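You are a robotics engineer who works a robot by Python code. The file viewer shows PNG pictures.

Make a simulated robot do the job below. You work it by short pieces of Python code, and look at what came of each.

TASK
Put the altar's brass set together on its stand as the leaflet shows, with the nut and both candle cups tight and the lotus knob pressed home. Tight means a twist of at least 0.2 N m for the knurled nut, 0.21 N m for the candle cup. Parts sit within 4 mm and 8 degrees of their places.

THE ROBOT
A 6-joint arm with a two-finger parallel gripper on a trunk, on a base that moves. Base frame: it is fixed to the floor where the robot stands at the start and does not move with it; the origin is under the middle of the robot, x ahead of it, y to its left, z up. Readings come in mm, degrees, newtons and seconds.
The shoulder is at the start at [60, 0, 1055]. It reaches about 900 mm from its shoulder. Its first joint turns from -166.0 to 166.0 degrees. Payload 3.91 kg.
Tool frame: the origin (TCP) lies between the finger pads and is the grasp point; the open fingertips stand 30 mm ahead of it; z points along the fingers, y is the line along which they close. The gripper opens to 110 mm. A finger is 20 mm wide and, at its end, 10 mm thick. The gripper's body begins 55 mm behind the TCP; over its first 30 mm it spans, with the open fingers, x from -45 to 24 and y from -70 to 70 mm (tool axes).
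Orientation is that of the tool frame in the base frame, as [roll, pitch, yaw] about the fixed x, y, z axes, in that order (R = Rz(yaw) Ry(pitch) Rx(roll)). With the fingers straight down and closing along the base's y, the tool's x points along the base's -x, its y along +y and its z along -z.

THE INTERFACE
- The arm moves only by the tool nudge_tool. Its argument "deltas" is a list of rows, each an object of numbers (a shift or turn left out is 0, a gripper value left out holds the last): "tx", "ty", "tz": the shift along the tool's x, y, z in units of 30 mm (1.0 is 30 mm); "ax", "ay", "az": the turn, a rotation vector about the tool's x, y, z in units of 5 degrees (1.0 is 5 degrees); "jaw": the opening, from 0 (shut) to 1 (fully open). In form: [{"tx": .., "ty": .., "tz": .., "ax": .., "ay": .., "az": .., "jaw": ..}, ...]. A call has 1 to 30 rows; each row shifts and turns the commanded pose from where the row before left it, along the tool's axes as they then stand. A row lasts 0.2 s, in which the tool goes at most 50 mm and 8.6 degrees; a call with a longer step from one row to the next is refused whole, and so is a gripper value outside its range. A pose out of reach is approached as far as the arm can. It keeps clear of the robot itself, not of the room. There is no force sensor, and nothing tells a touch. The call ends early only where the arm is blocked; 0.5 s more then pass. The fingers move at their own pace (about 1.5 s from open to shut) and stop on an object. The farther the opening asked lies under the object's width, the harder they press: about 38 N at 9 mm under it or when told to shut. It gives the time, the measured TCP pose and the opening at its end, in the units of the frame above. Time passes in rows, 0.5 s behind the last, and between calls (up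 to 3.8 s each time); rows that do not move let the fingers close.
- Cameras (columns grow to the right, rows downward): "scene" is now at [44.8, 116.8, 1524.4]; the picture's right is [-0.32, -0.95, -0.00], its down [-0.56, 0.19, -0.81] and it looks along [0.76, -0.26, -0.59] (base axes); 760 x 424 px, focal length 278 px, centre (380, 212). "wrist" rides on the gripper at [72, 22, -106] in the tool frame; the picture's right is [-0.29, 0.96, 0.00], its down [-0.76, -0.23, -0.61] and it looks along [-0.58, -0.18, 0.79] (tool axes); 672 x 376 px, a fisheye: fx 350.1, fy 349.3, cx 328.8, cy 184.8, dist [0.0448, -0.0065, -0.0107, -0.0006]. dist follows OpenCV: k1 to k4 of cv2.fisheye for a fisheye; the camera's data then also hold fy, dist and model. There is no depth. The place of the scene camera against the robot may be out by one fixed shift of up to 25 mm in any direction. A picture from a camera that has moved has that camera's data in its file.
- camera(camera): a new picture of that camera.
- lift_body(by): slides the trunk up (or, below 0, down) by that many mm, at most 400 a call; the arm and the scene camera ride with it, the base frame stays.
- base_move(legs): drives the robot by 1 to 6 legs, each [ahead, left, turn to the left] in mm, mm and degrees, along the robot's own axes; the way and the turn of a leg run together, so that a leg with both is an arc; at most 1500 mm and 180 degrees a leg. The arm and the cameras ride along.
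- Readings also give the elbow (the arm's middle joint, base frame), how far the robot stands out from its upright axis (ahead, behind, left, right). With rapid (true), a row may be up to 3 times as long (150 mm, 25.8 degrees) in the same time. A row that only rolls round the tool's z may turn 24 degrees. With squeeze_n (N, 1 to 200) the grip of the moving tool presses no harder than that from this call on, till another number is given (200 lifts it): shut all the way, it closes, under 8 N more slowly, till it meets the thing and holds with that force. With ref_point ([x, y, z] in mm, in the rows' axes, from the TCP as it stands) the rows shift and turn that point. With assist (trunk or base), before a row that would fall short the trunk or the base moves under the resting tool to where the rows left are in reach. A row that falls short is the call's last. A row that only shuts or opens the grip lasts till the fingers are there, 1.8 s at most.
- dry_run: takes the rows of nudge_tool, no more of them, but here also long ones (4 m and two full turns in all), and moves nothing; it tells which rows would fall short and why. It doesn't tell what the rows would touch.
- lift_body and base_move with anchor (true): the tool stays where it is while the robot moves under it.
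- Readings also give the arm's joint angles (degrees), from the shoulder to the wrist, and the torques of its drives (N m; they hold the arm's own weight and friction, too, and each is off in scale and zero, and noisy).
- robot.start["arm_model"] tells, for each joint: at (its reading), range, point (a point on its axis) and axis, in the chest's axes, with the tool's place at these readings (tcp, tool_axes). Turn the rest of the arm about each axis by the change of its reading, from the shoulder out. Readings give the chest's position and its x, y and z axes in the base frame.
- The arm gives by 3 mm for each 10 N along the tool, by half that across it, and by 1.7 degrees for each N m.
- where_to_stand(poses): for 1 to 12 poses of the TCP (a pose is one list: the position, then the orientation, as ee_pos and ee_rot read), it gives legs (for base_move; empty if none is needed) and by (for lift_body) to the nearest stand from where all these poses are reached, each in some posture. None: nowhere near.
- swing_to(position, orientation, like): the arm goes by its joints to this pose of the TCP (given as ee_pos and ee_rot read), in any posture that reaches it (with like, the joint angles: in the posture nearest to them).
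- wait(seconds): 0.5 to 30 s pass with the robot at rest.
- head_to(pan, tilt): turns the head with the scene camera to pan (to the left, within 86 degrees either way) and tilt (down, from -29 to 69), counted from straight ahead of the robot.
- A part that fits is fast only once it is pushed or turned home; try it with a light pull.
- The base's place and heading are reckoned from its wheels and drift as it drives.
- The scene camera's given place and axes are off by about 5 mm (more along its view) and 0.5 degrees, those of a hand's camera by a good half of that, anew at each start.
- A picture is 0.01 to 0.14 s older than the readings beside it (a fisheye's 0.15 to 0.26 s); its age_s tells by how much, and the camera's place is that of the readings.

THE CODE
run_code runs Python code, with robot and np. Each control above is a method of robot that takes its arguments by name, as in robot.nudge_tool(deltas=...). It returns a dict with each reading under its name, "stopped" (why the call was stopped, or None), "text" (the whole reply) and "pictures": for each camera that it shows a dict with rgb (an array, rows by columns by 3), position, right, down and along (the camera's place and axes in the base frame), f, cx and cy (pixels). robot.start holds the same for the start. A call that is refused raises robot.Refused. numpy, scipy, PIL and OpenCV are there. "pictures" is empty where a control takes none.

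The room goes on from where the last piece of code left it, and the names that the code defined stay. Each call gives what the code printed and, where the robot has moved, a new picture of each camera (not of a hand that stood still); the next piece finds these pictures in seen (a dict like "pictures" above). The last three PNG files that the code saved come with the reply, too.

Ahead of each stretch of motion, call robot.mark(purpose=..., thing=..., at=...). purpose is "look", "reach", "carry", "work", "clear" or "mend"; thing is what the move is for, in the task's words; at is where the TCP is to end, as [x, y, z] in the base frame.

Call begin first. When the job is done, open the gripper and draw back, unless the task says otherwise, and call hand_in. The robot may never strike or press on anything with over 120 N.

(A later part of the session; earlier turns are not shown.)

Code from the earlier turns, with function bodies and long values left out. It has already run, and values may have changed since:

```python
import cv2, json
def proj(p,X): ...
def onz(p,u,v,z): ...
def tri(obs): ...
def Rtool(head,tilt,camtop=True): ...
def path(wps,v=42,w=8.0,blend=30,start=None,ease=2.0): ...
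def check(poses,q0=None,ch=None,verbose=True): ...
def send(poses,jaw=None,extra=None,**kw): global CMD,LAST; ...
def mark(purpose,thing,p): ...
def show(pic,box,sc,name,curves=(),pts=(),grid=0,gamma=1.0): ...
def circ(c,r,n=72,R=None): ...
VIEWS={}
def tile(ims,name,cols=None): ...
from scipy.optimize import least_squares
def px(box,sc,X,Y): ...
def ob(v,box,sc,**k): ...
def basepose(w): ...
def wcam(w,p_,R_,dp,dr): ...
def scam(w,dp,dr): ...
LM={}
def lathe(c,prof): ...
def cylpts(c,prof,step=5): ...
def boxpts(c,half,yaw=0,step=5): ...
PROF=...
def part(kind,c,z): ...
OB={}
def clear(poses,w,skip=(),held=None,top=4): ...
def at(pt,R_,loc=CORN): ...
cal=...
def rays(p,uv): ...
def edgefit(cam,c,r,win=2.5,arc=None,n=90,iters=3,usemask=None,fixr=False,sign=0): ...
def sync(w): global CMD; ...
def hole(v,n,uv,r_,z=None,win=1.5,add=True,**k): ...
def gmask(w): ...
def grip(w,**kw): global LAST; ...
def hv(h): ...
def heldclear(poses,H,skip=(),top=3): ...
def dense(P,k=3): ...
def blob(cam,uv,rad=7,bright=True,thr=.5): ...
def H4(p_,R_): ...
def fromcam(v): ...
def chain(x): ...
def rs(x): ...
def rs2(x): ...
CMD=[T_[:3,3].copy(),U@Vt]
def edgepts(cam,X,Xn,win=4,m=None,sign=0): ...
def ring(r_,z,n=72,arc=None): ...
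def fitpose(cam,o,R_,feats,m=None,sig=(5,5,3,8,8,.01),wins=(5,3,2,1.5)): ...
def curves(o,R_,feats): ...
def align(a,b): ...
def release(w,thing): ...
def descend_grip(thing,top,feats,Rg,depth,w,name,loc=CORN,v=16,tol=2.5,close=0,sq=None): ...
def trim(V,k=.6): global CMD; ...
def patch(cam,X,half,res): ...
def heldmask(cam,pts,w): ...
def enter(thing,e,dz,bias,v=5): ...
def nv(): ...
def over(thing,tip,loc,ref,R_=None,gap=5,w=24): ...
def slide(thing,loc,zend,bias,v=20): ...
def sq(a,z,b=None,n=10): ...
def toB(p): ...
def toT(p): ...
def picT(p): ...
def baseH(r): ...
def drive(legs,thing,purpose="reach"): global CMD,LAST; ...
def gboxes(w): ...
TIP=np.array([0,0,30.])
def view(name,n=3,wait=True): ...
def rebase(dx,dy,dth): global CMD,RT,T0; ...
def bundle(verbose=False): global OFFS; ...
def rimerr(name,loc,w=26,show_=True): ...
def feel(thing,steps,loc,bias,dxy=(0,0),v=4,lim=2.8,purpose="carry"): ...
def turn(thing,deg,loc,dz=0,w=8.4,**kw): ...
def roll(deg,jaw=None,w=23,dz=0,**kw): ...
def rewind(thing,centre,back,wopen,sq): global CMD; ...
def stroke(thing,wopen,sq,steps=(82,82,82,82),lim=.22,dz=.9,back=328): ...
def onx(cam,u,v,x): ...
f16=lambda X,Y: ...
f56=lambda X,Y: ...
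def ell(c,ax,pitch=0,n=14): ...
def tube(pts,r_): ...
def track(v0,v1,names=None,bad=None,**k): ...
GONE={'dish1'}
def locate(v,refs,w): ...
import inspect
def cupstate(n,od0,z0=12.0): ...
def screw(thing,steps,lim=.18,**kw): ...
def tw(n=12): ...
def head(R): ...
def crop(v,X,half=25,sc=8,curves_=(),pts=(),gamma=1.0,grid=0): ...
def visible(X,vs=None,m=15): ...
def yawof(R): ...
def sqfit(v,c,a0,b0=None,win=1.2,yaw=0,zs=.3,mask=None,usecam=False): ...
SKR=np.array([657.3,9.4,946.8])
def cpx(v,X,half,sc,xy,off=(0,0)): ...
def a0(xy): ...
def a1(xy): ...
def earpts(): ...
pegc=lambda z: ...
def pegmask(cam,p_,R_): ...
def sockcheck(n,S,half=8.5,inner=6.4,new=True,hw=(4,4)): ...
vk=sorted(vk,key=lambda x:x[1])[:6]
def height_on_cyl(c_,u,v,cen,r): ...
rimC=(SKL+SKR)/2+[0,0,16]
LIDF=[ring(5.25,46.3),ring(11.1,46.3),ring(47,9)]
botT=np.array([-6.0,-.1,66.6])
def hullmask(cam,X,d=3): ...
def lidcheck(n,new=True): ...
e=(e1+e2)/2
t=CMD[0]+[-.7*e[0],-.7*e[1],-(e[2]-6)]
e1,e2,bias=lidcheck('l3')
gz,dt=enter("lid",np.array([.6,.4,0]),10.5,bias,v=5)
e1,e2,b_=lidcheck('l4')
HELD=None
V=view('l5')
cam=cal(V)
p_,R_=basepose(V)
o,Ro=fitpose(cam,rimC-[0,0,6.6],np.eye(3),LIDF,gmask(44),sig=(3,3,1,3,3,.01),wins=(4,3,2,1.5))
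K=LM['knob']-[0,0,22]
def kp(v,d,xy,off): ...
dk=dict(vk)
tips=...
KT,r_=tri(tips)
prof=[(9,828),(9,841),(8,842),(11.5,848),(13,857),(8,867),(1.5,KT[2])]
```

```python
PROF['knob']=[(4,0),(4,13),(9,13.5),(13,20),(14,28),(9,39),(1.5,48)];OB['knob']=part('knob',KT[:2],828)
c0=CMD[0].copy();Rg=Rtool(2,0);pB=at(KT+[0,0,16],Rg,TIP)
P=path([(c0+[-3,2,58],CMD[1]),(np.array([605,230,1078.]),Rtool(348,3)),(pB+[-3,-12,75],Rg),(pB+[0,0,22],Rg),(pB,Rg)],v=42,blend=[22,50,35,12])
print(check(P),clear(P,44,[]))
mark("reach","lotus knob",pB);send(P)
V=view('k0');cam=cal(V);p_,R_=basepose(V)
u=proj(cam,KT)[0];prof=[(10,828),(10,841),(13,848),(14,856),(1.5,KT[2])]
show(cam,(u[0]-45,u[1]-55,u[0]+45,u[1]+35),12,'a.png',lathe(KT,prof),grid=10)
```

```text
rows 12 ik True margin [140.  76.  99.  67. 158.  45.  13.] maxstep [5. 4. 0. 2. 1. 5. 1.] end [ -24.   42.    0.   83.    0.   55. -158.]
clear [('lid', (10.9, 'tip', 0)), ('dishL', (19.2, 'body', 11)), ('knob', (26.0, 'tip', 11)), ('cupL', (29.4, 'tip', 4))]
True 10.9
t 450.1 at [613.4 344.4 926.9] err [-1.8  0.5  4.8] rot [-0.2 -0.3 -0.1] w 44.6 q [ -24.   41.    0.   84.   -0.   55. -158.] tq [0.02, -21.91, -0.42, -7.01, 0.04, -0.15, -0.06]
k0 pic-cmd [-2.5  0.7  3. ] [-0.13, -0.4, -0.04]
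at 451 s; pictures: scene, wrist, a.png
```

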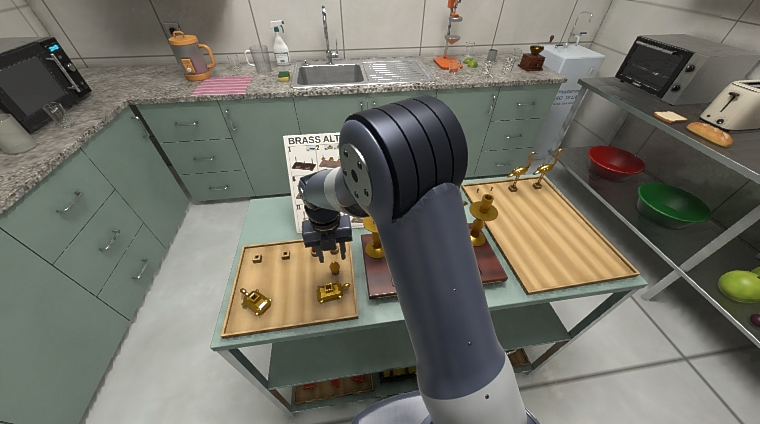

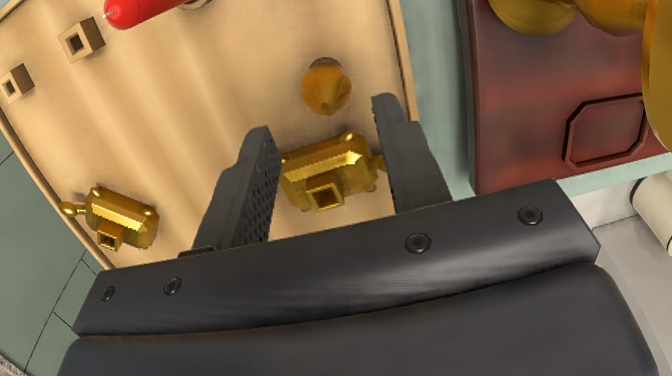

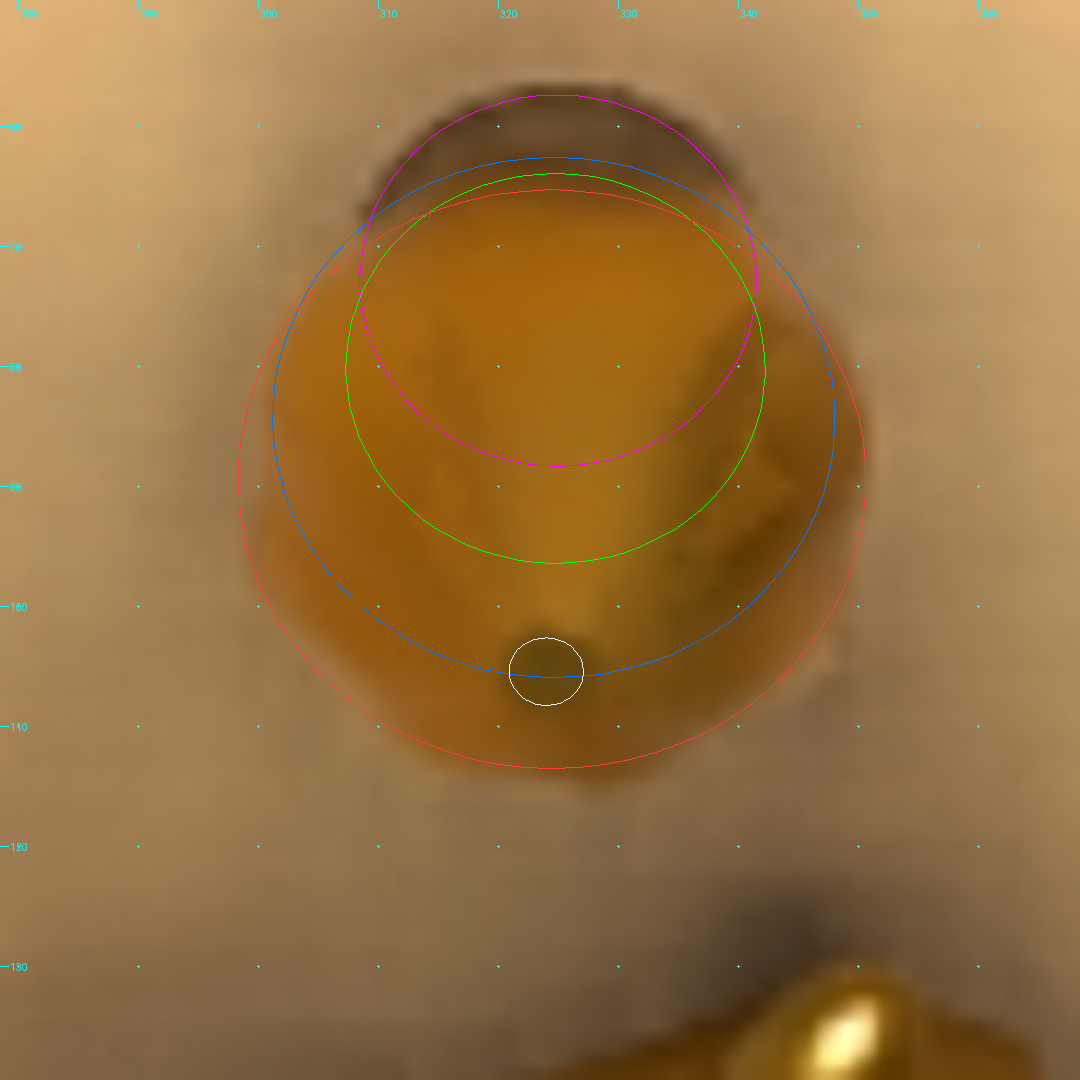

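```python
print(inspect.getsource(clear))
for h in (2,-10,-20,-30,15):
    R_2=Rtool(h,0);g=at(np.r_[KT[:2],846.],R_2,TIP)
    print(h);clear(path([(g+[0,0,18],R_2),(g,R_2)],v=16,blend=8),44,['knob'])
```

```text
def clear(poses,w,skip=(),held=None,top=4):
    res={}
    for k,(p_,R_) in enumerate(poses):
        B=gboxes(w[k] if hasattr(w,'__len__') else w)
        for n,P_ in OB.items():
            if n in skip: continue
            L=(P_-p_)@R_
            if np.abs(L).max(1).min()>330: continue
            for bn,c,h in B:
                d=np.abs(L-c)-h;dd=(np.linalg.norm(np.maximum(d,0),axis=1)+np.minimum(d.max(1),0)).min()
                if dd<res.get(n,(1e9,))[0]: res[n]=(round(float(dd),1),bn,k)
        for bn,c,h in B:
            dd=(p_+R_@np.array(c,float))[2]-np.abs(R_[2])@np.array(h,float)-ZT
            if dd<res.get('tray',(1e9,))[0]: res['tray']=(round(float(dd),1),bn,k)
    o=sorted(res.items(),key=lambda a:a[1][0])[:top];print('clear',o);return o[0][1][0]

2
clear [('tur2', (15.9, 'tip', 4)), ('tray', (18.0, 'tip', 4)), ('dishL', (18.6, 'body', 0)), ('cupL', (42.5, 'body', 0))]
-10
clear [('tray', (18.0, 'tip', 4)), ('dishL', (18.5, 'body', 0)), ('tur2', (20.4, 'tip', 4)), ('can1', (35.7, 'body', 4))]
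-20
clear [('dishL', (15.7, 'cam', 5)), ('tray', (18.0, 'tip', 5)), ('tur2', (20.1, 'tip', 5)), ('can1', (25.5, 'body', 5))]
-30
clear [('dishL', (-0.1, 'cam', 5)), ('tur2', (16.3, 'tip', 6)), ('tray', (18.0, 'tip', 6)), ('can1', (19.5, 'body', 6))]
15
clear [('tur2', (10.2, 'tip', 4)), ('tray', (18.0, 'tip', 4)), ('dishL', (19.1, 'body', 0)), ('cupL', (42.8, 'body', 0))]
at 451 s; pictures: none, as the robot has not moved
```

```python
g=at(np.r_[KT[:2],846.5],Rg,TIP)+[1.2,-.6,0]
P=path([(g+[0,0,18],Rg),(g,Rg)],v=16,blend=8);assert check(P)
mark("reach","lotus knob",g);send(P)
V=view('k1');cam=cal(V);p_,R_=basepose(V)
KNF=[ring(1.6,0,n=24)]
o,_=fitpose(cam,KT,np.eye(3),KNF,None,sig=(3,3,.1,.01,.01,.01),wins=(3,2,1.5));print('tip in tool',R_.T@(o-p_),o)
o2,_=fitpose(cam,np.r_[KT[:2],828],np.eye(3),[ring(10.2,0,arc=(-50,75),n=30)],None,sig=(3,3,.1,.01,.01,.01),wins=(3,2,1.5));print('holder foot in tool',R_.T@(o2-p_),o2)
u=proj(cam,KT)[0];prof=[(10.2,828),(13.7,858),(1.6,KT[2])]
show(cam,(u[0]-70,u[1]-90,u[0]+70,u[1]+40),8,'a.png',lathe(o,prof),grid=10)
```

```text
rows 5 ik True margin [140.  71.  99.  68. 164.  61.  13.] maxstep [0. 2. 0. 0. 0. 2. 1.] end [ -24.   47.    0.   84.    0.   49. -159.]
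t 452.1 at [615.3 344.1 875.4] err [-1.1  0.8 -1.1] rot [-0.1 -0.3 -0.1] w 44.6 q [ -24.   47.    0.   85.   -0.   48. -158.] tq [-0.37, -22.74, -0.02, -6.15, 0.0, -0.08, -0.05]
k1 pic-cmd [-0.8  0.6  0.5] [-0.18, -0.37, -0.19]
fit [0.2, 0.96, 0.01, 0.0, 0.0, -0.0] n 18 med px 0.7
tip in tool [ 0.  -0.8  0.2] [615.4 344.8 876.1]
fit [0.93, 0.88, 0.0, 0.0, -0.0, 0.0] n 30 med px 0.16
holder foot in tool [ 0.4 -0.8 48.2] [616.2 344.8 828. ]
at 453 s; pictures: scene, wrist, a.png
```

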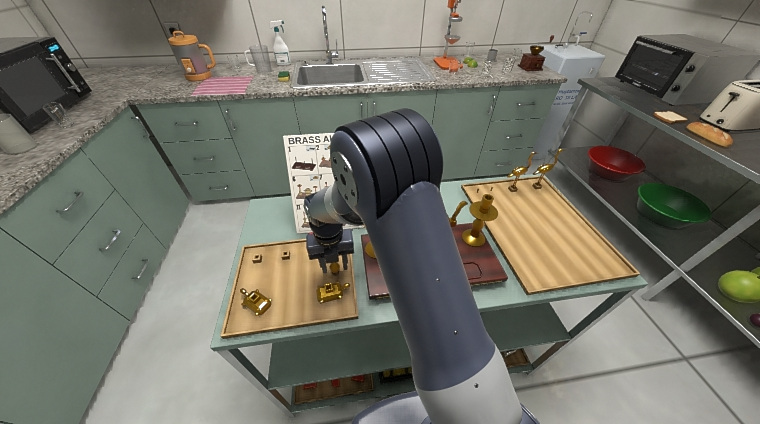

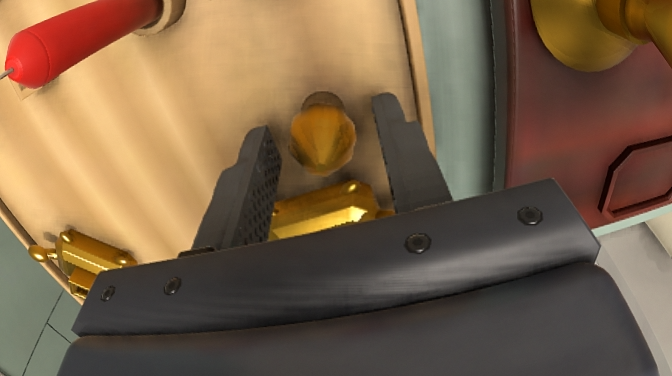

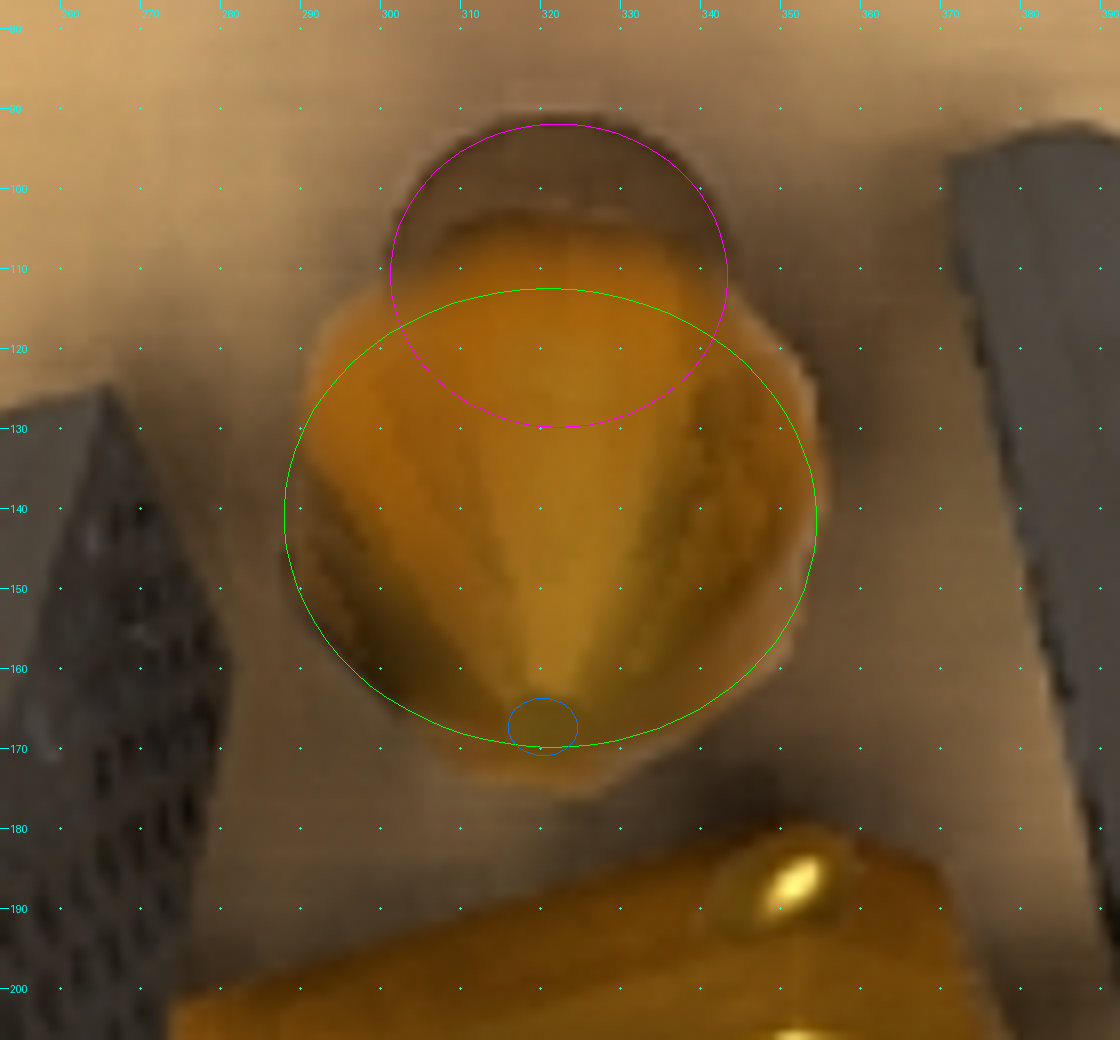

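```python
grip(0,squeeze_n=200)
V=view('k2');cam=cal(V);p_,R_=basepose(V)
o,_=fitpose(cam,p_+R_@[0,-.5,.2],np.eye(3),KNF,None,sig=(3,3,.1,.01,.01,.01),wins=(3,2,1.5));print('tip in tool',R_.T@(o-p_),o)
o2,_=fitpose(cam,np.r_[KT[:2],828],np.eye(3),[ring(10.2,0,arc=(-50,75),n=30)],None,sig=(3,3,.1,.01,.01,.01),wins=(3,2,1.5));print('holder foot in tool',R_.T@(o2-p_),o2)
tile([show(cal(VIEWS[v]),(270,80,380,190),8,None,grid=10) for v in ('k1','k2')],'a.png')
```

```text
grip 25.8 None [-1.6  0.9 -0.6] [0.76, -20.97, -0.23, -6.83, -0.06, -0.27, -0.07]
k2 pic-cmd [-2.  -0.4 -0.7] [-0.17, -0.22, -0.05]
fit [0.57, -0.07, 0.01, 0.0, 0.0, 0.0] n 20 med px 0.71
tip in tool [ 0.6 -0.4  0.2] [615.3 343.9 875.6]
fit [0.79, 0.32, 0.0, 0.0, -0.0, -0.0] n 30 med px 0.17
holder foot in tool [ 1.2 -0.8 47.8] [616.  344.2 828. ]
at 454 s; pictures: scene, wrist, a.png
```

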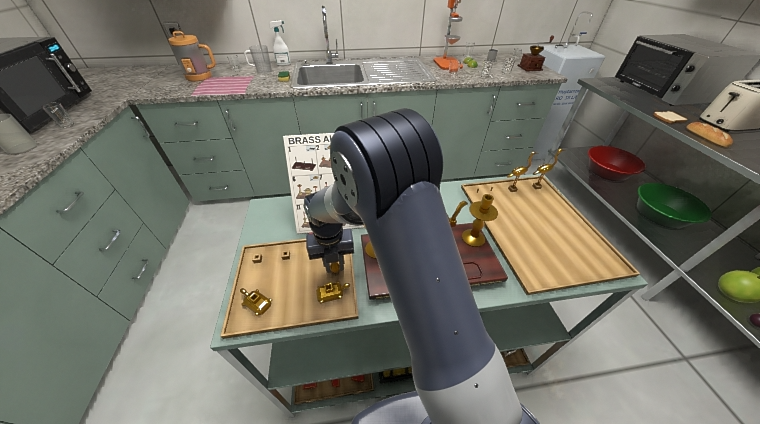

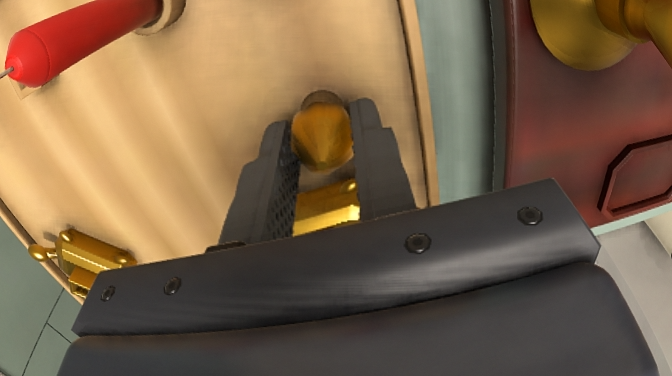

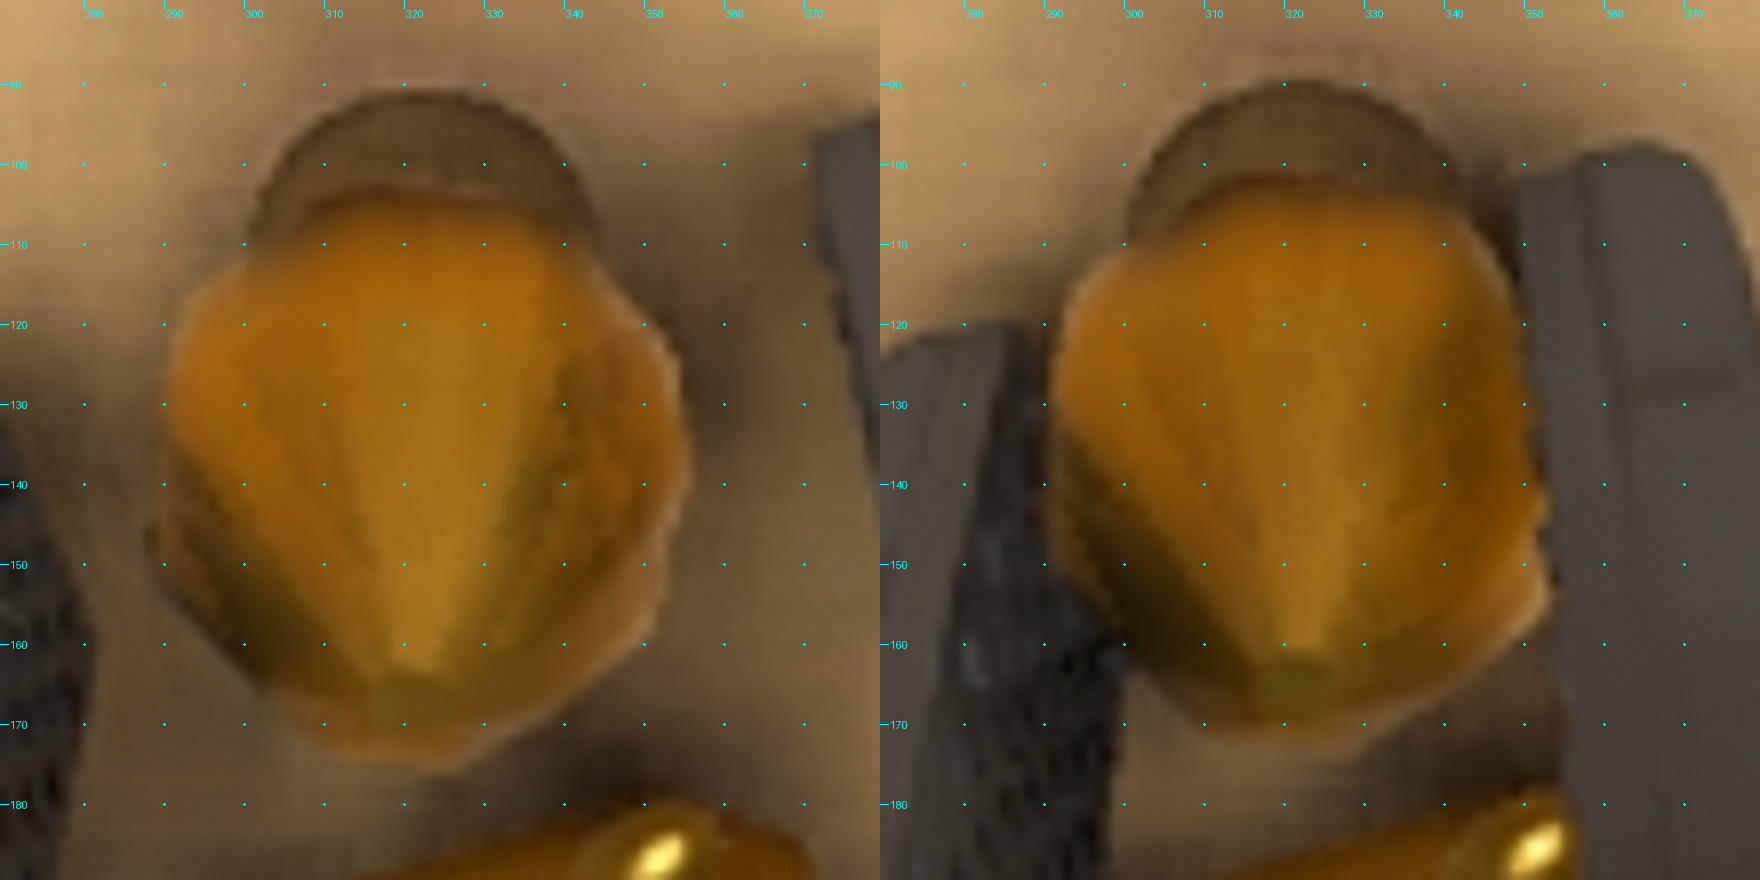

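```python
OB.pop('knob');GONE.add('knob');pegT=np.array([.9,-.5,47.5]);HELD=part('knob',[0,0],0)*[1,1,-1]+pegT
HUB=np.array([657.0,73.9,1002.3])
R1=Rtool(332,0);pA=at(HUB+[0,0,22],R1,pegT)+[1.2,-.7,0];c0=CMD[0].copy()
P=path([(c0+[-4,2,150],CMD[1]),(np.array([590,230,1092.]),Rtool(350,0)),(np.r_[pA[0]-10,pA[1]+15,1096.],R1),(pA+[0,0,12],R1),(pA,R1)],v=42,blend=[45,50,20,8])
print(check(P),clear(P,26,[]),heldclear(P,HELD,[]))
mark("carry","lotus knob",pA);send(P)
def hubcheck(n,new=True):
    V=view(n) if new else VIEWS[n];cam=cal(V);p_,R_=basepose(V);m=hullmask(cam,HELD@R_.T+p_)|gmask(26)
    o,Ro=fitpose(cam,HUB-[0,0,46.3],np.eye(3),[ring(11.1,46.3),ring(5.25,46.3),ring(47,9)],m,sig=(3,3,.4,.01,.01,.01),wins=(4,3,2,1.5))
    t_,_=fitpose(cam,p_+R_@[0.7,-.4,.2],np.eye(3),KNF,None,sig=(3,3,.1,.01,.01,.01),wins=(3,2,1.5))
    e=p_+R_@pegT-(o+[0,0,46.3]);print('hub',o+[0,0,46.3],'e',e,'tip in tool',R_.T@(t_-p_),'bias',p_-CMD[0])
    show(cam,(200,0,450,200),6,'a.png',curves(o,Ro,LIDF)+[circ(p_+R_@pegT,4)]);return e,p_-CMD[0]
e,bias=hubcheck('k3')
```

```text
rows 13 ik True margin [140.  72.  99.  68. 164.  35.  11.] maxstep [5. 4. 0. 4. 0. 6. 1.] end [   9.   32.    0.   71.    0.   77. -161.]
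clear [('dishL', (18.0, 'body', 0)), ('tur2', (19.1, 'tip', 0)), ('tray', (28.9, 'tip', 0)), ('lid', (39.3, 'tip', 12))]
held [('tur2', (20.6, 0)), ('lid', (22.0, 12)), ('cupL', (45.5, 7))]
True 18.0 20.6
t 457.0 at [ 654.6   72.  1069.7] err [-2.6 -1.1 -2.1] rot [-0.2 -0.2 -0.2] w 25.8 q [   9.   31.    0.   72.   -0.   76. -161.] tq [-0.51, -20.54, -0.06, -9.89, 0.03, -0.07, -0.02]
k3 pic-cmd [-1.9 -1.5 -1.9] [-0.25, -0.24, -0.22]
fit [-0.37, 0.47, 0.87, 0.0, -0.0, 0.0] n 136 med px 0.24
fit [-0.21, -0.2, 0.01, 0.0, 0.0, -0.0] n 22 med px 0.69
hub [ 656.6   74.4 1003.2] e [-0.5 -2.6 19.2] tip in tool [ 0.6 -0.1  0.2] bias [-2.3 -1.2 -1.9]
at 457 s; pictures: scene, wrist, a.png
```

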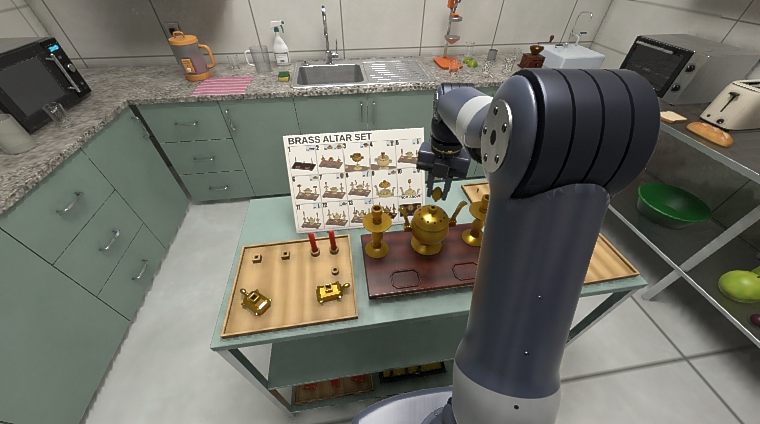

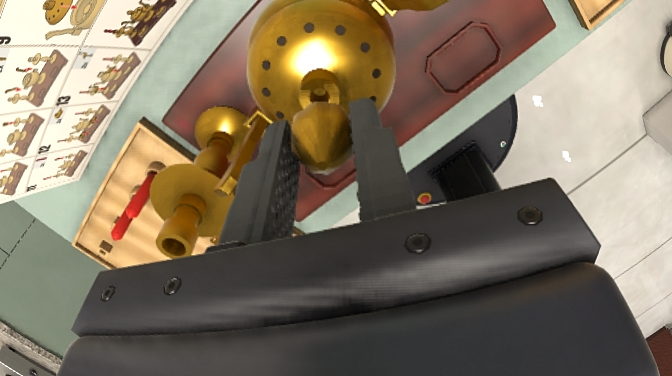

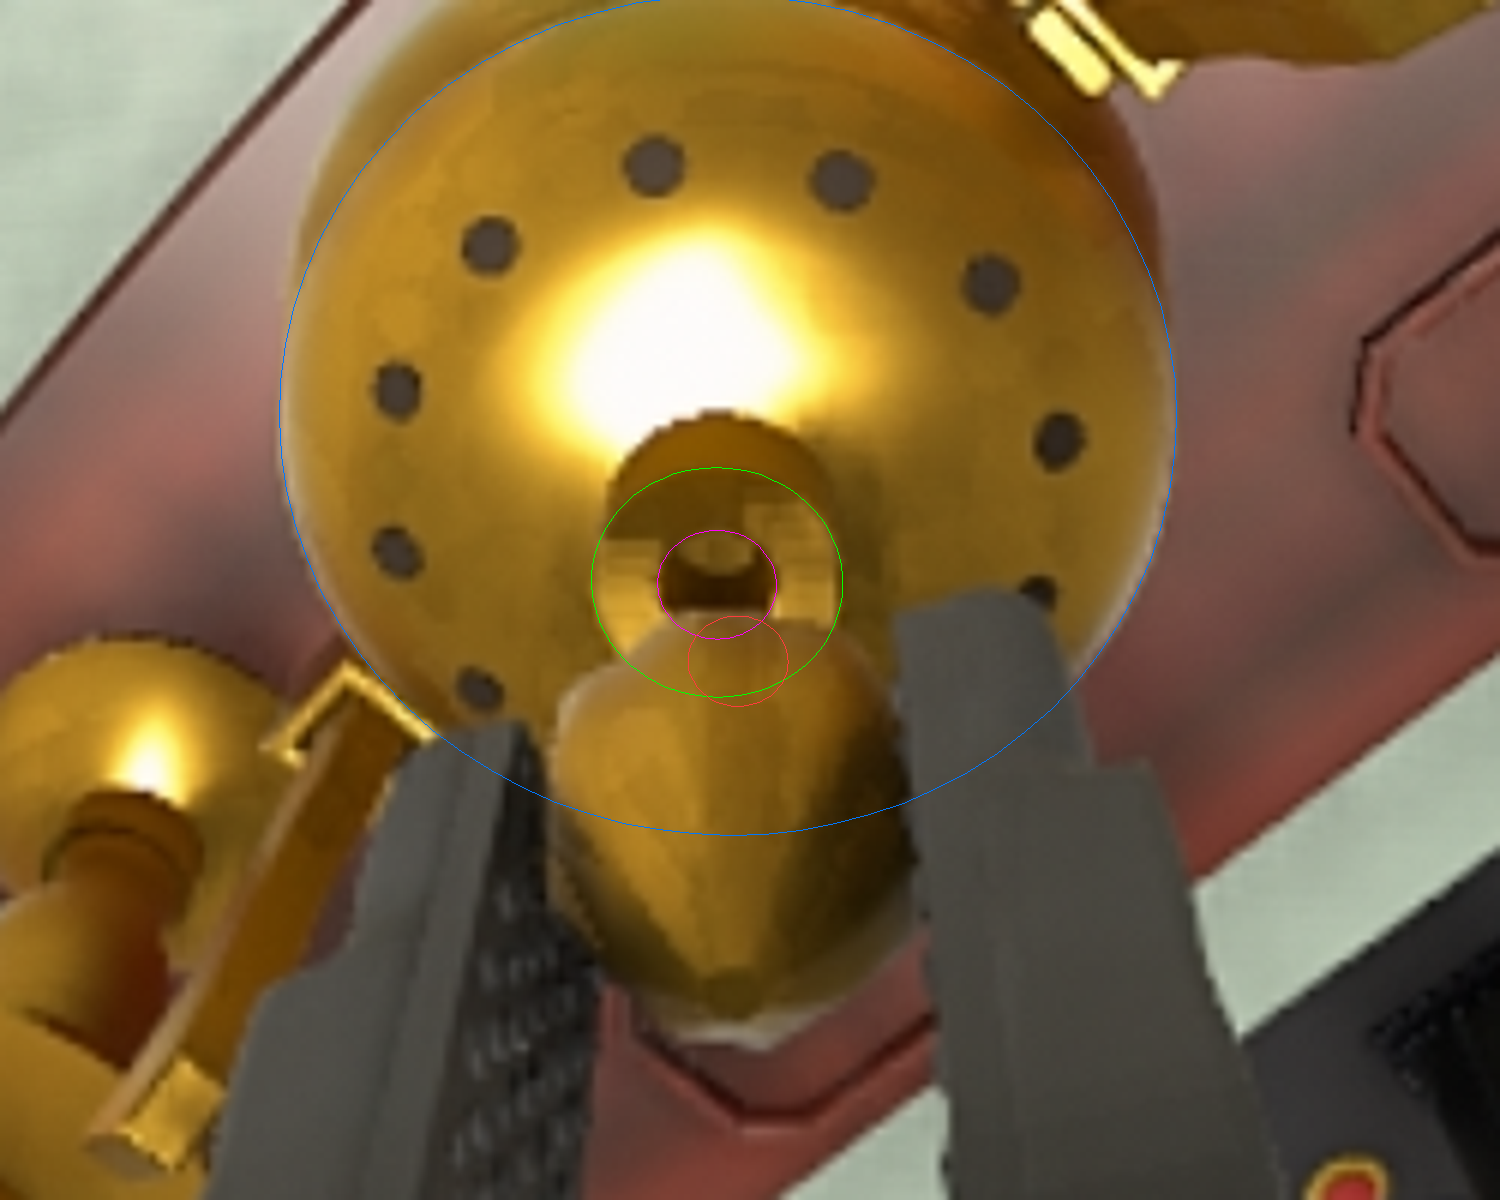

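```python
pegT=np.array([.8,-.3,47.5])
cam=cal(VIEWS['k3']);p_,R_=basepose(VIEWS['k3'])
ch,rh,_,_=edgefit(cam,[656.6,74.4,1002.6],5.25,1.5,usemask=hullmask(cam,HELD@R_.T+p_),fixr=True);print(ch)
print('floor depth',[ (r,1002.6-height_on_cyl(cam,319.2,95.7,ch,r)) for r in (3.5,4,4.3)])
e=p_+R_@pegT-ch;print(e)
dots0=[(308.6,27.2),(339.8,29.6),(364.5,47),(375.8,73),(281.3,40.5),(265.8,64.6),(265.8,91.7)]
dots0=[np.array(blob(cam,d,rad=8,bright=False))[:2] for d in dots0];print(np.round(dots0,1))
DOT=np.array([onz(cam,*d,979.) for d in dots0]);print(np.hypot(*(DOT-ch)[:,:2].T))
t=CMD[0]+[-.7*e[0],-.65*e[1],-(e[2]-4.5)]
mark("carry","lotus knob",t);send(path([(t+[0,0,6],CMD[1]),(t,CMD[1])],v=12,blend=4))
def dotcheck(n):
    V=view(n);cam=cal(V);p_,R_=basepose(V);uv=np.array([np.array(blob(cam,u,rad=9,bright=False))[:2] for u in proj(cam,DOT)])
    uv=np.array([np.array(blob(cam,u,rad=9,bright=False))[:2] for u in uv])
    so=least_squares(lambda x:np.r_[(proj(cam,DOT+x)-uv).ravel()/.3,x/3],np.zeros(3),loss='soft_l1')
    t_,_=fitpose(cam,p_+R_@[0.7,-.4,.2],np.eye(3),KNF,None,sig=(3,3,.1,.01,.01,.01),wins=(3,2,1.5))
    e=p_+R_@pegT-(ch+so.x);print('lid shift',so.x,'res',np.abs(so.fun[:-3]).max()*.3,'e',e,'tip in tool',R_.T@(t_-p_),'bias',p_-CMD[0])
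    show(cam,(200,0,450,200),6,'a.png',[circ(ch+so.x,11.1),circ(ch+so.x,5.25),circ(p_+R_@pegT,4)],DOT+so.x);return e,p_-CMD[0]
e,bias=dotcheck('k4')
```

```text
[ 656.5   74.5 1002.6]
floor depth [(3.5, array([10.1, -6.5])), (4, array([11.3, -7.7])), (4.3, array([12. , -8.4]))]
[-0.5 -2.8 19.8]
[[308.7  27.3]
 [340.   29.6]
 [364.8  46.9]
 [376.   73.1]
 [281.2  40.6]
 [265.9  64.7]
 [265.8  91.8]]
[33.3 33.3 33.3 33.3 33.3 33.4 33.4]
t 458.3 at [ 655.7   75.3 1054.5] err [-1.9  0.3 -2. ] rot [-0.2 -0.2 -0.2] w 25.8 q [   9.   32.    0.   73.   -0.   74. -161.] tq [-0.01, -20.43, 0.03, -9.51, 0.02, -0.17, -0.02]
k4 pic-cmd [-1.8 -0.7 -0.6] [-0.23, -0.27, -0.32]
fit [-0.21, -0.16, 0.01, 0.0, 0.0, -0.0] n 22 med px 0.66
lid shift [ 0.3 -1.   0.4] res 0.3125781784684421 e [-0.   0.9  4.9] tip in tool [ 0.6 -0.2  0.2] bias [-1.8 -0.3 -1.2]
at 459 s; pictures: scene, wrist, a.png
```

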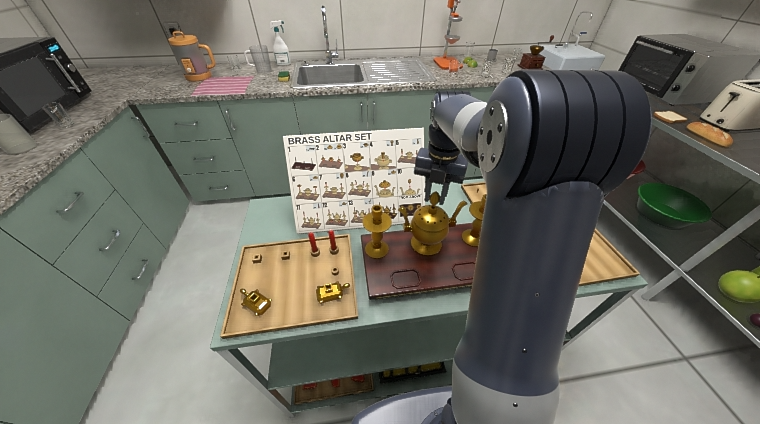

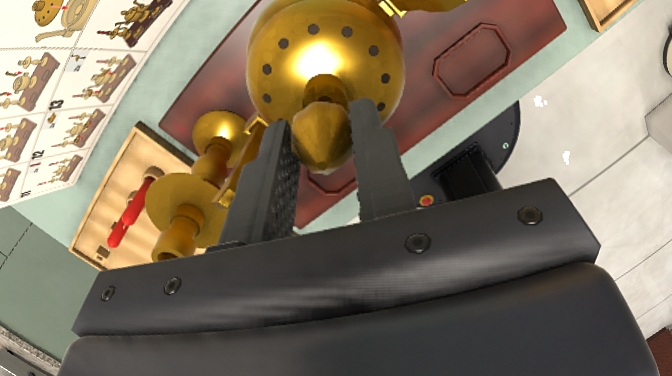

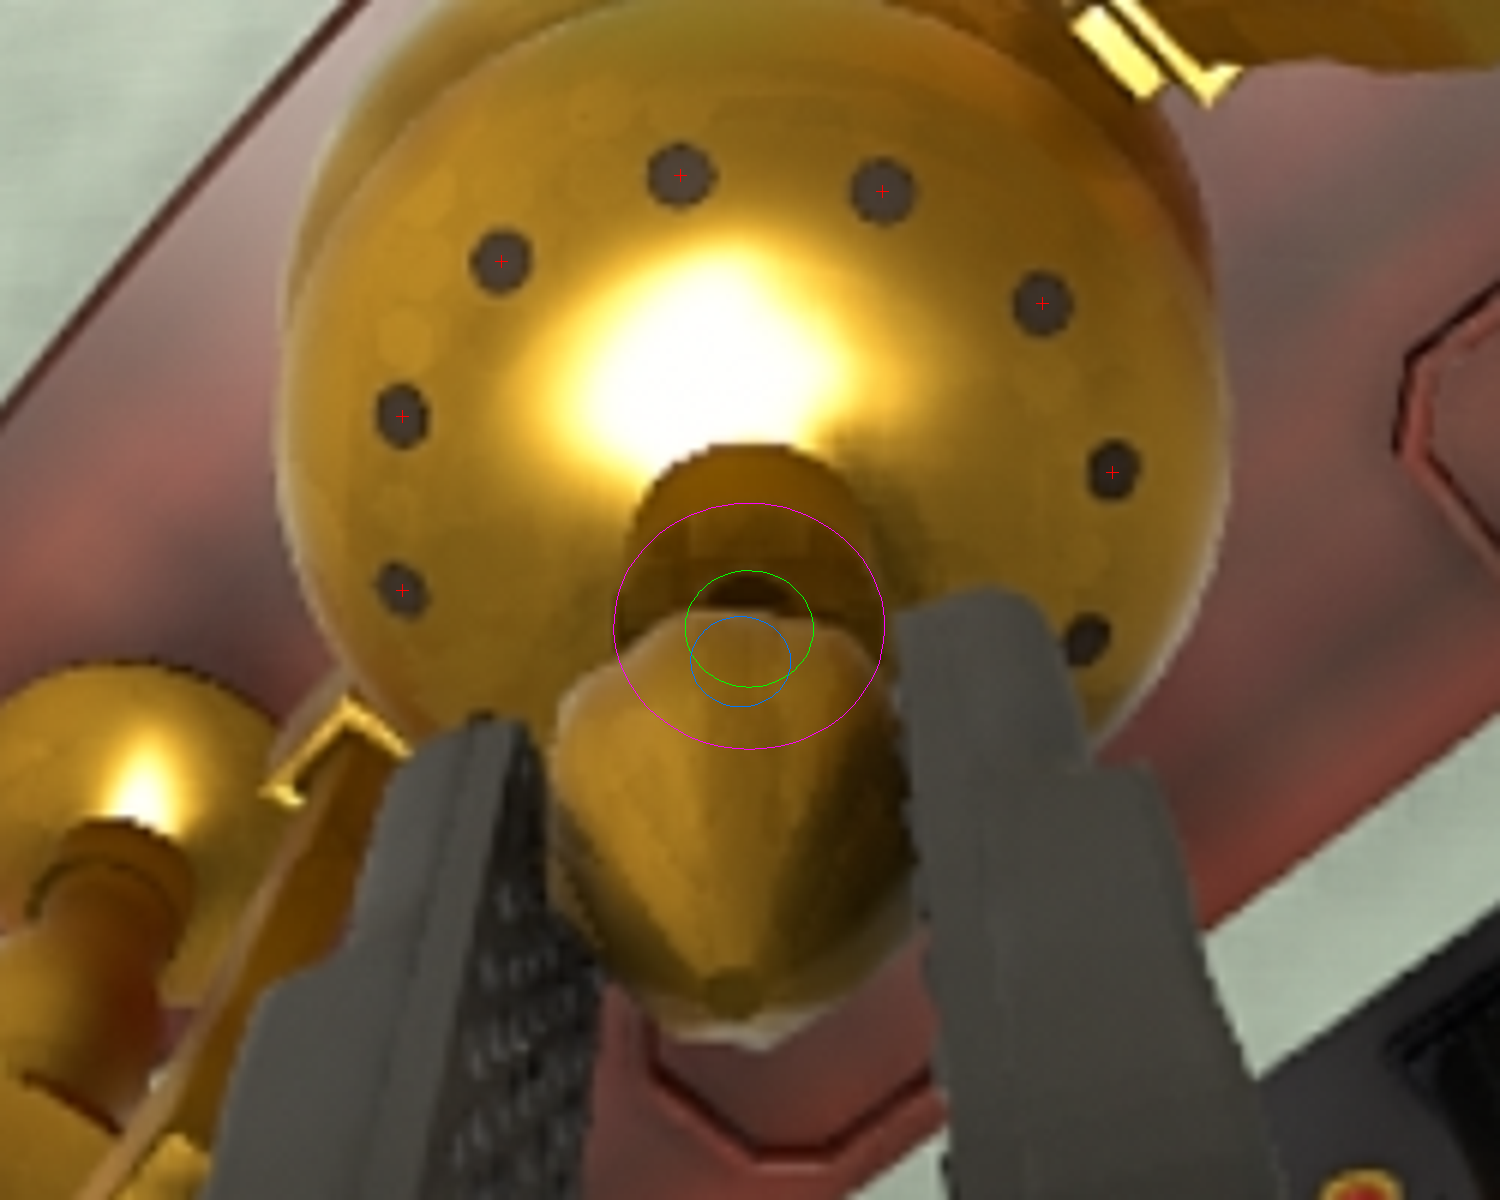

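```python
gz,dt=enter("lotus knob",np.array([0,.55,0]),9.5,bias,v=4)
e,b_=dotcheck('k5')
```

```text
t 460.0 at [ 654.9   77.  1045.1] err [-2.6  2.6 -1.9] rot [-0.2 -0.2 -0.2] w 25.8 q [   9.   33.    0.   74.   -0.   73. -161.] tq [-1.5, -19.62, -0.06, -8.0, 0.12, -0.1, -0.02]
give [-0.8  2.9 -0.8] dtq [-1.4  0.9  0.1  1.9  0.1  0.   0. ]
k5 pic-cmd [-1.7  0.9  0.3] [-0.29, -0.31, -0.14]
fit [-0.24, -0.23, 0.01, 0.0, 0.0, 0.0] n 21 med px 0.69
lid shift [ 0.   0.6 -0.1] res 0.42116764099858983 e [-0.1  0.8 -3.9] tip in tool [ 0.6 -0.1  0.2] bias [-2.1  1.7 -0.9]
at 461 s; pictures: scene, wrist, a.png
```

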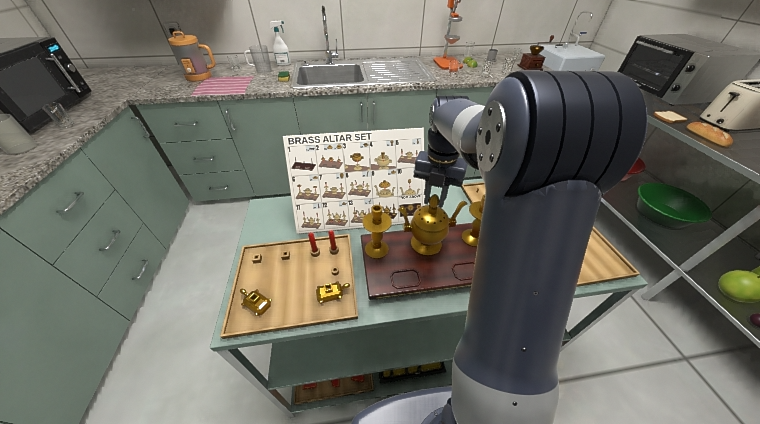

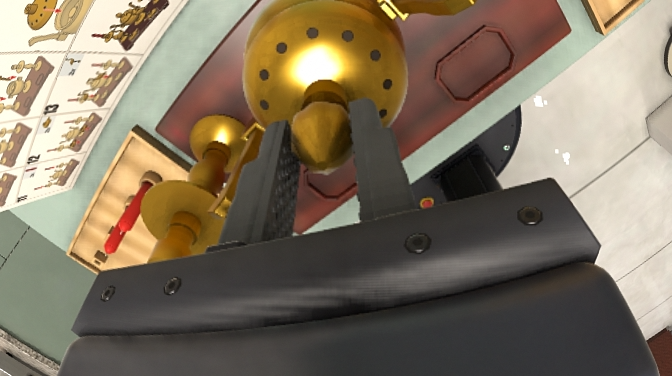

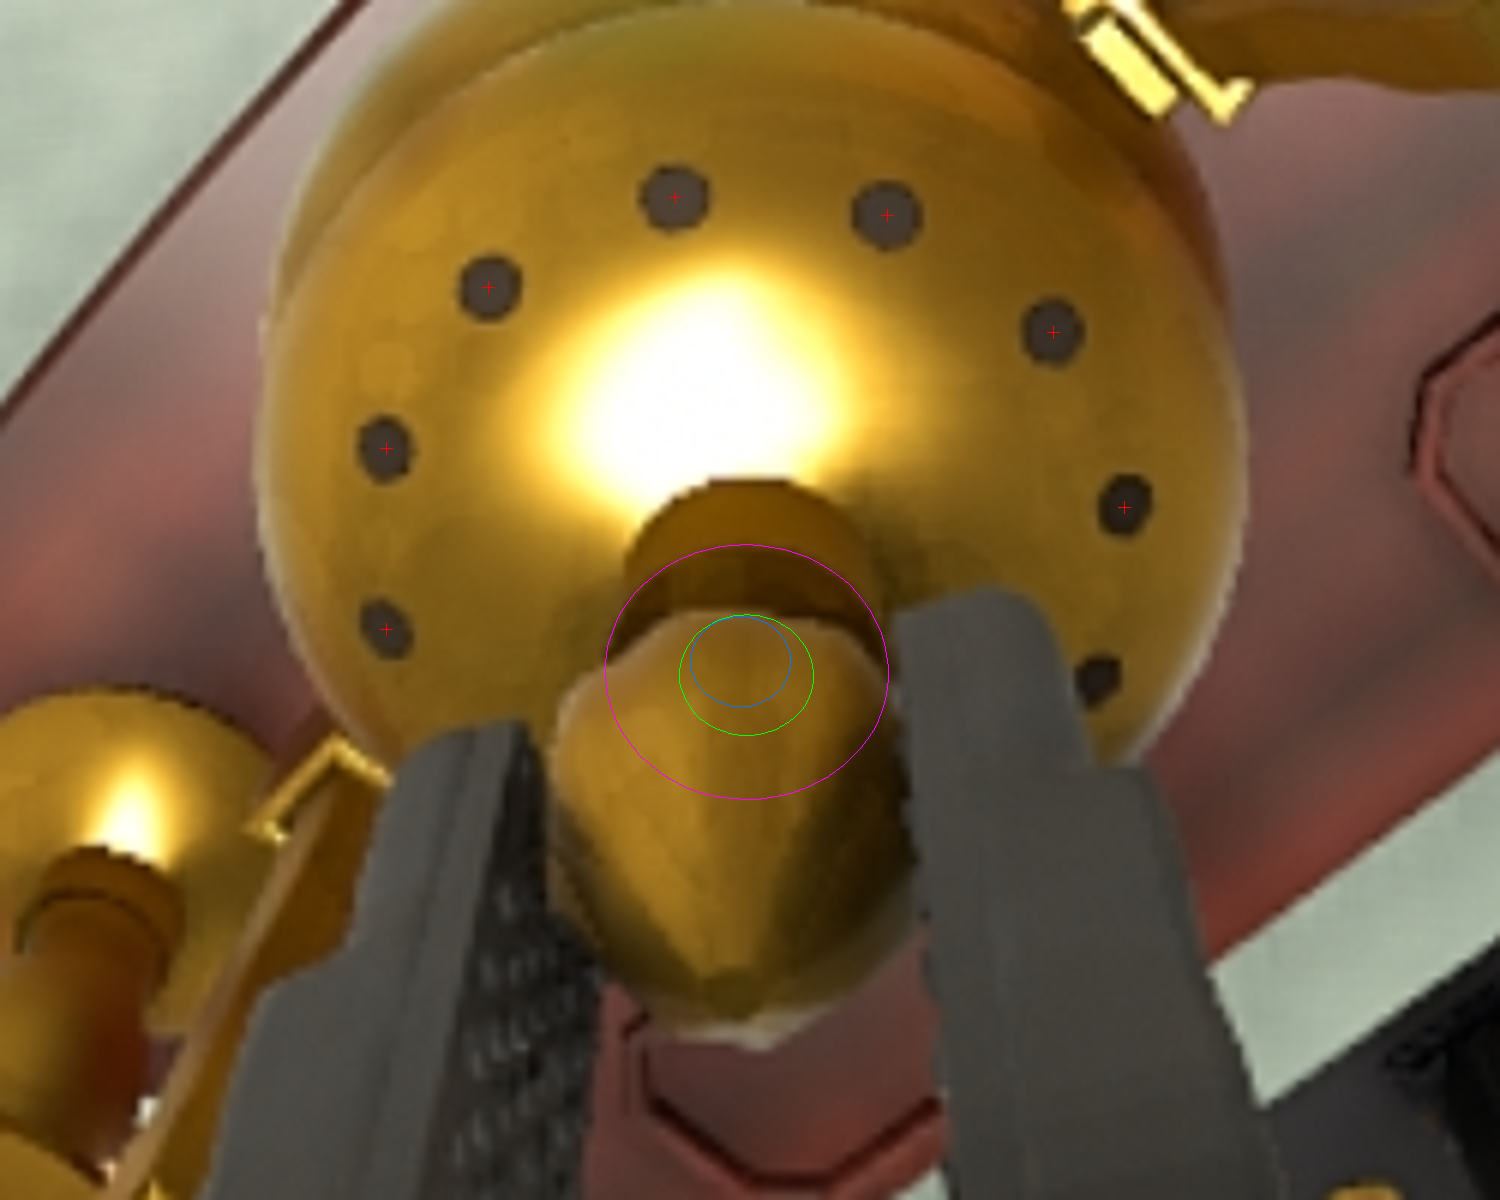

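```python
bias=np.array([-2,1,-1.2])
for i,dz in enumerate((4,4)):
    feel("lotus knob",[dz],pegT,bias,dxy=(0,-.7) if i==0 else (0,0),lim=99,purpose="work")
    e,b_=dotcheck('k%d'%(6+i))
    if abs(e[0])>2 or abs(e[1])>2: break
```

```text
t 461.4 at [ 655.9   75.7 1042.3] err [-1.7  1.9 -0.7] rot [-0.1 -0.2 -0.2] w 25.8 q [   9.   33.    0.   75.   -0.   72. -161.] tq [0.28, -20.15, -0.12, -9.33, 0.03, -0.02, -0.08]
   point [656.8  75.5 994.8] give [0.3 0.9 0.5] dtq [ 1.1 -0.7 -0.3 -1.  -0.3 -0.  -0.1]
k6 pic-cmd [-1.5  2.3 -0.2] [-0.17, -0.32, -0.2]
fit [-0.28, -0.18, 0.01, 0.0, 0.0, 0.0] n 21 med px 0.65
lid shift [ 0.8  0.9 -0.1] res 0.40022880483645906 e [-0.3  0.1 -7.4] tip in tool [ 0.5 -0.1  0.2] bias [-1.6  2.1 -0.4]
t 462.7 at [ 657.2   74.3 1039.1] err [-0.4  0.6  0.1] rot [-0.2 -0.2 -0.2] w 25.8 q [   9.   33.    0.   75.   -0.   72. -161.] tq [0.8, -19.95, -0.26, -8.5, -0.15, -0.04, -0.04]
   point [658.2  74.  991.6] give [ 1.6 -0.4  1.3] dtq [ 0.6  0.5 -0.4  1.2 -0.1  0.  -0. ]
k7 pic-cmd [-1.9  0.1  0.1] [-0.08, -0.24, -0.16]
fit [-0.34, -0.17, 0.01, 0.0, 0.0, 0.0] n 20 med px 0.58
lid shift [ 1.1 -0.5  0.1] res 0.2751571684922851 e [ -0.1  -0.1 -11.2] tip in tool [ 0.5 -0.1  0.2] bias [-1.1  0.3  0. ]
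at 463 s; pictures: scene, wrist, a.png
```

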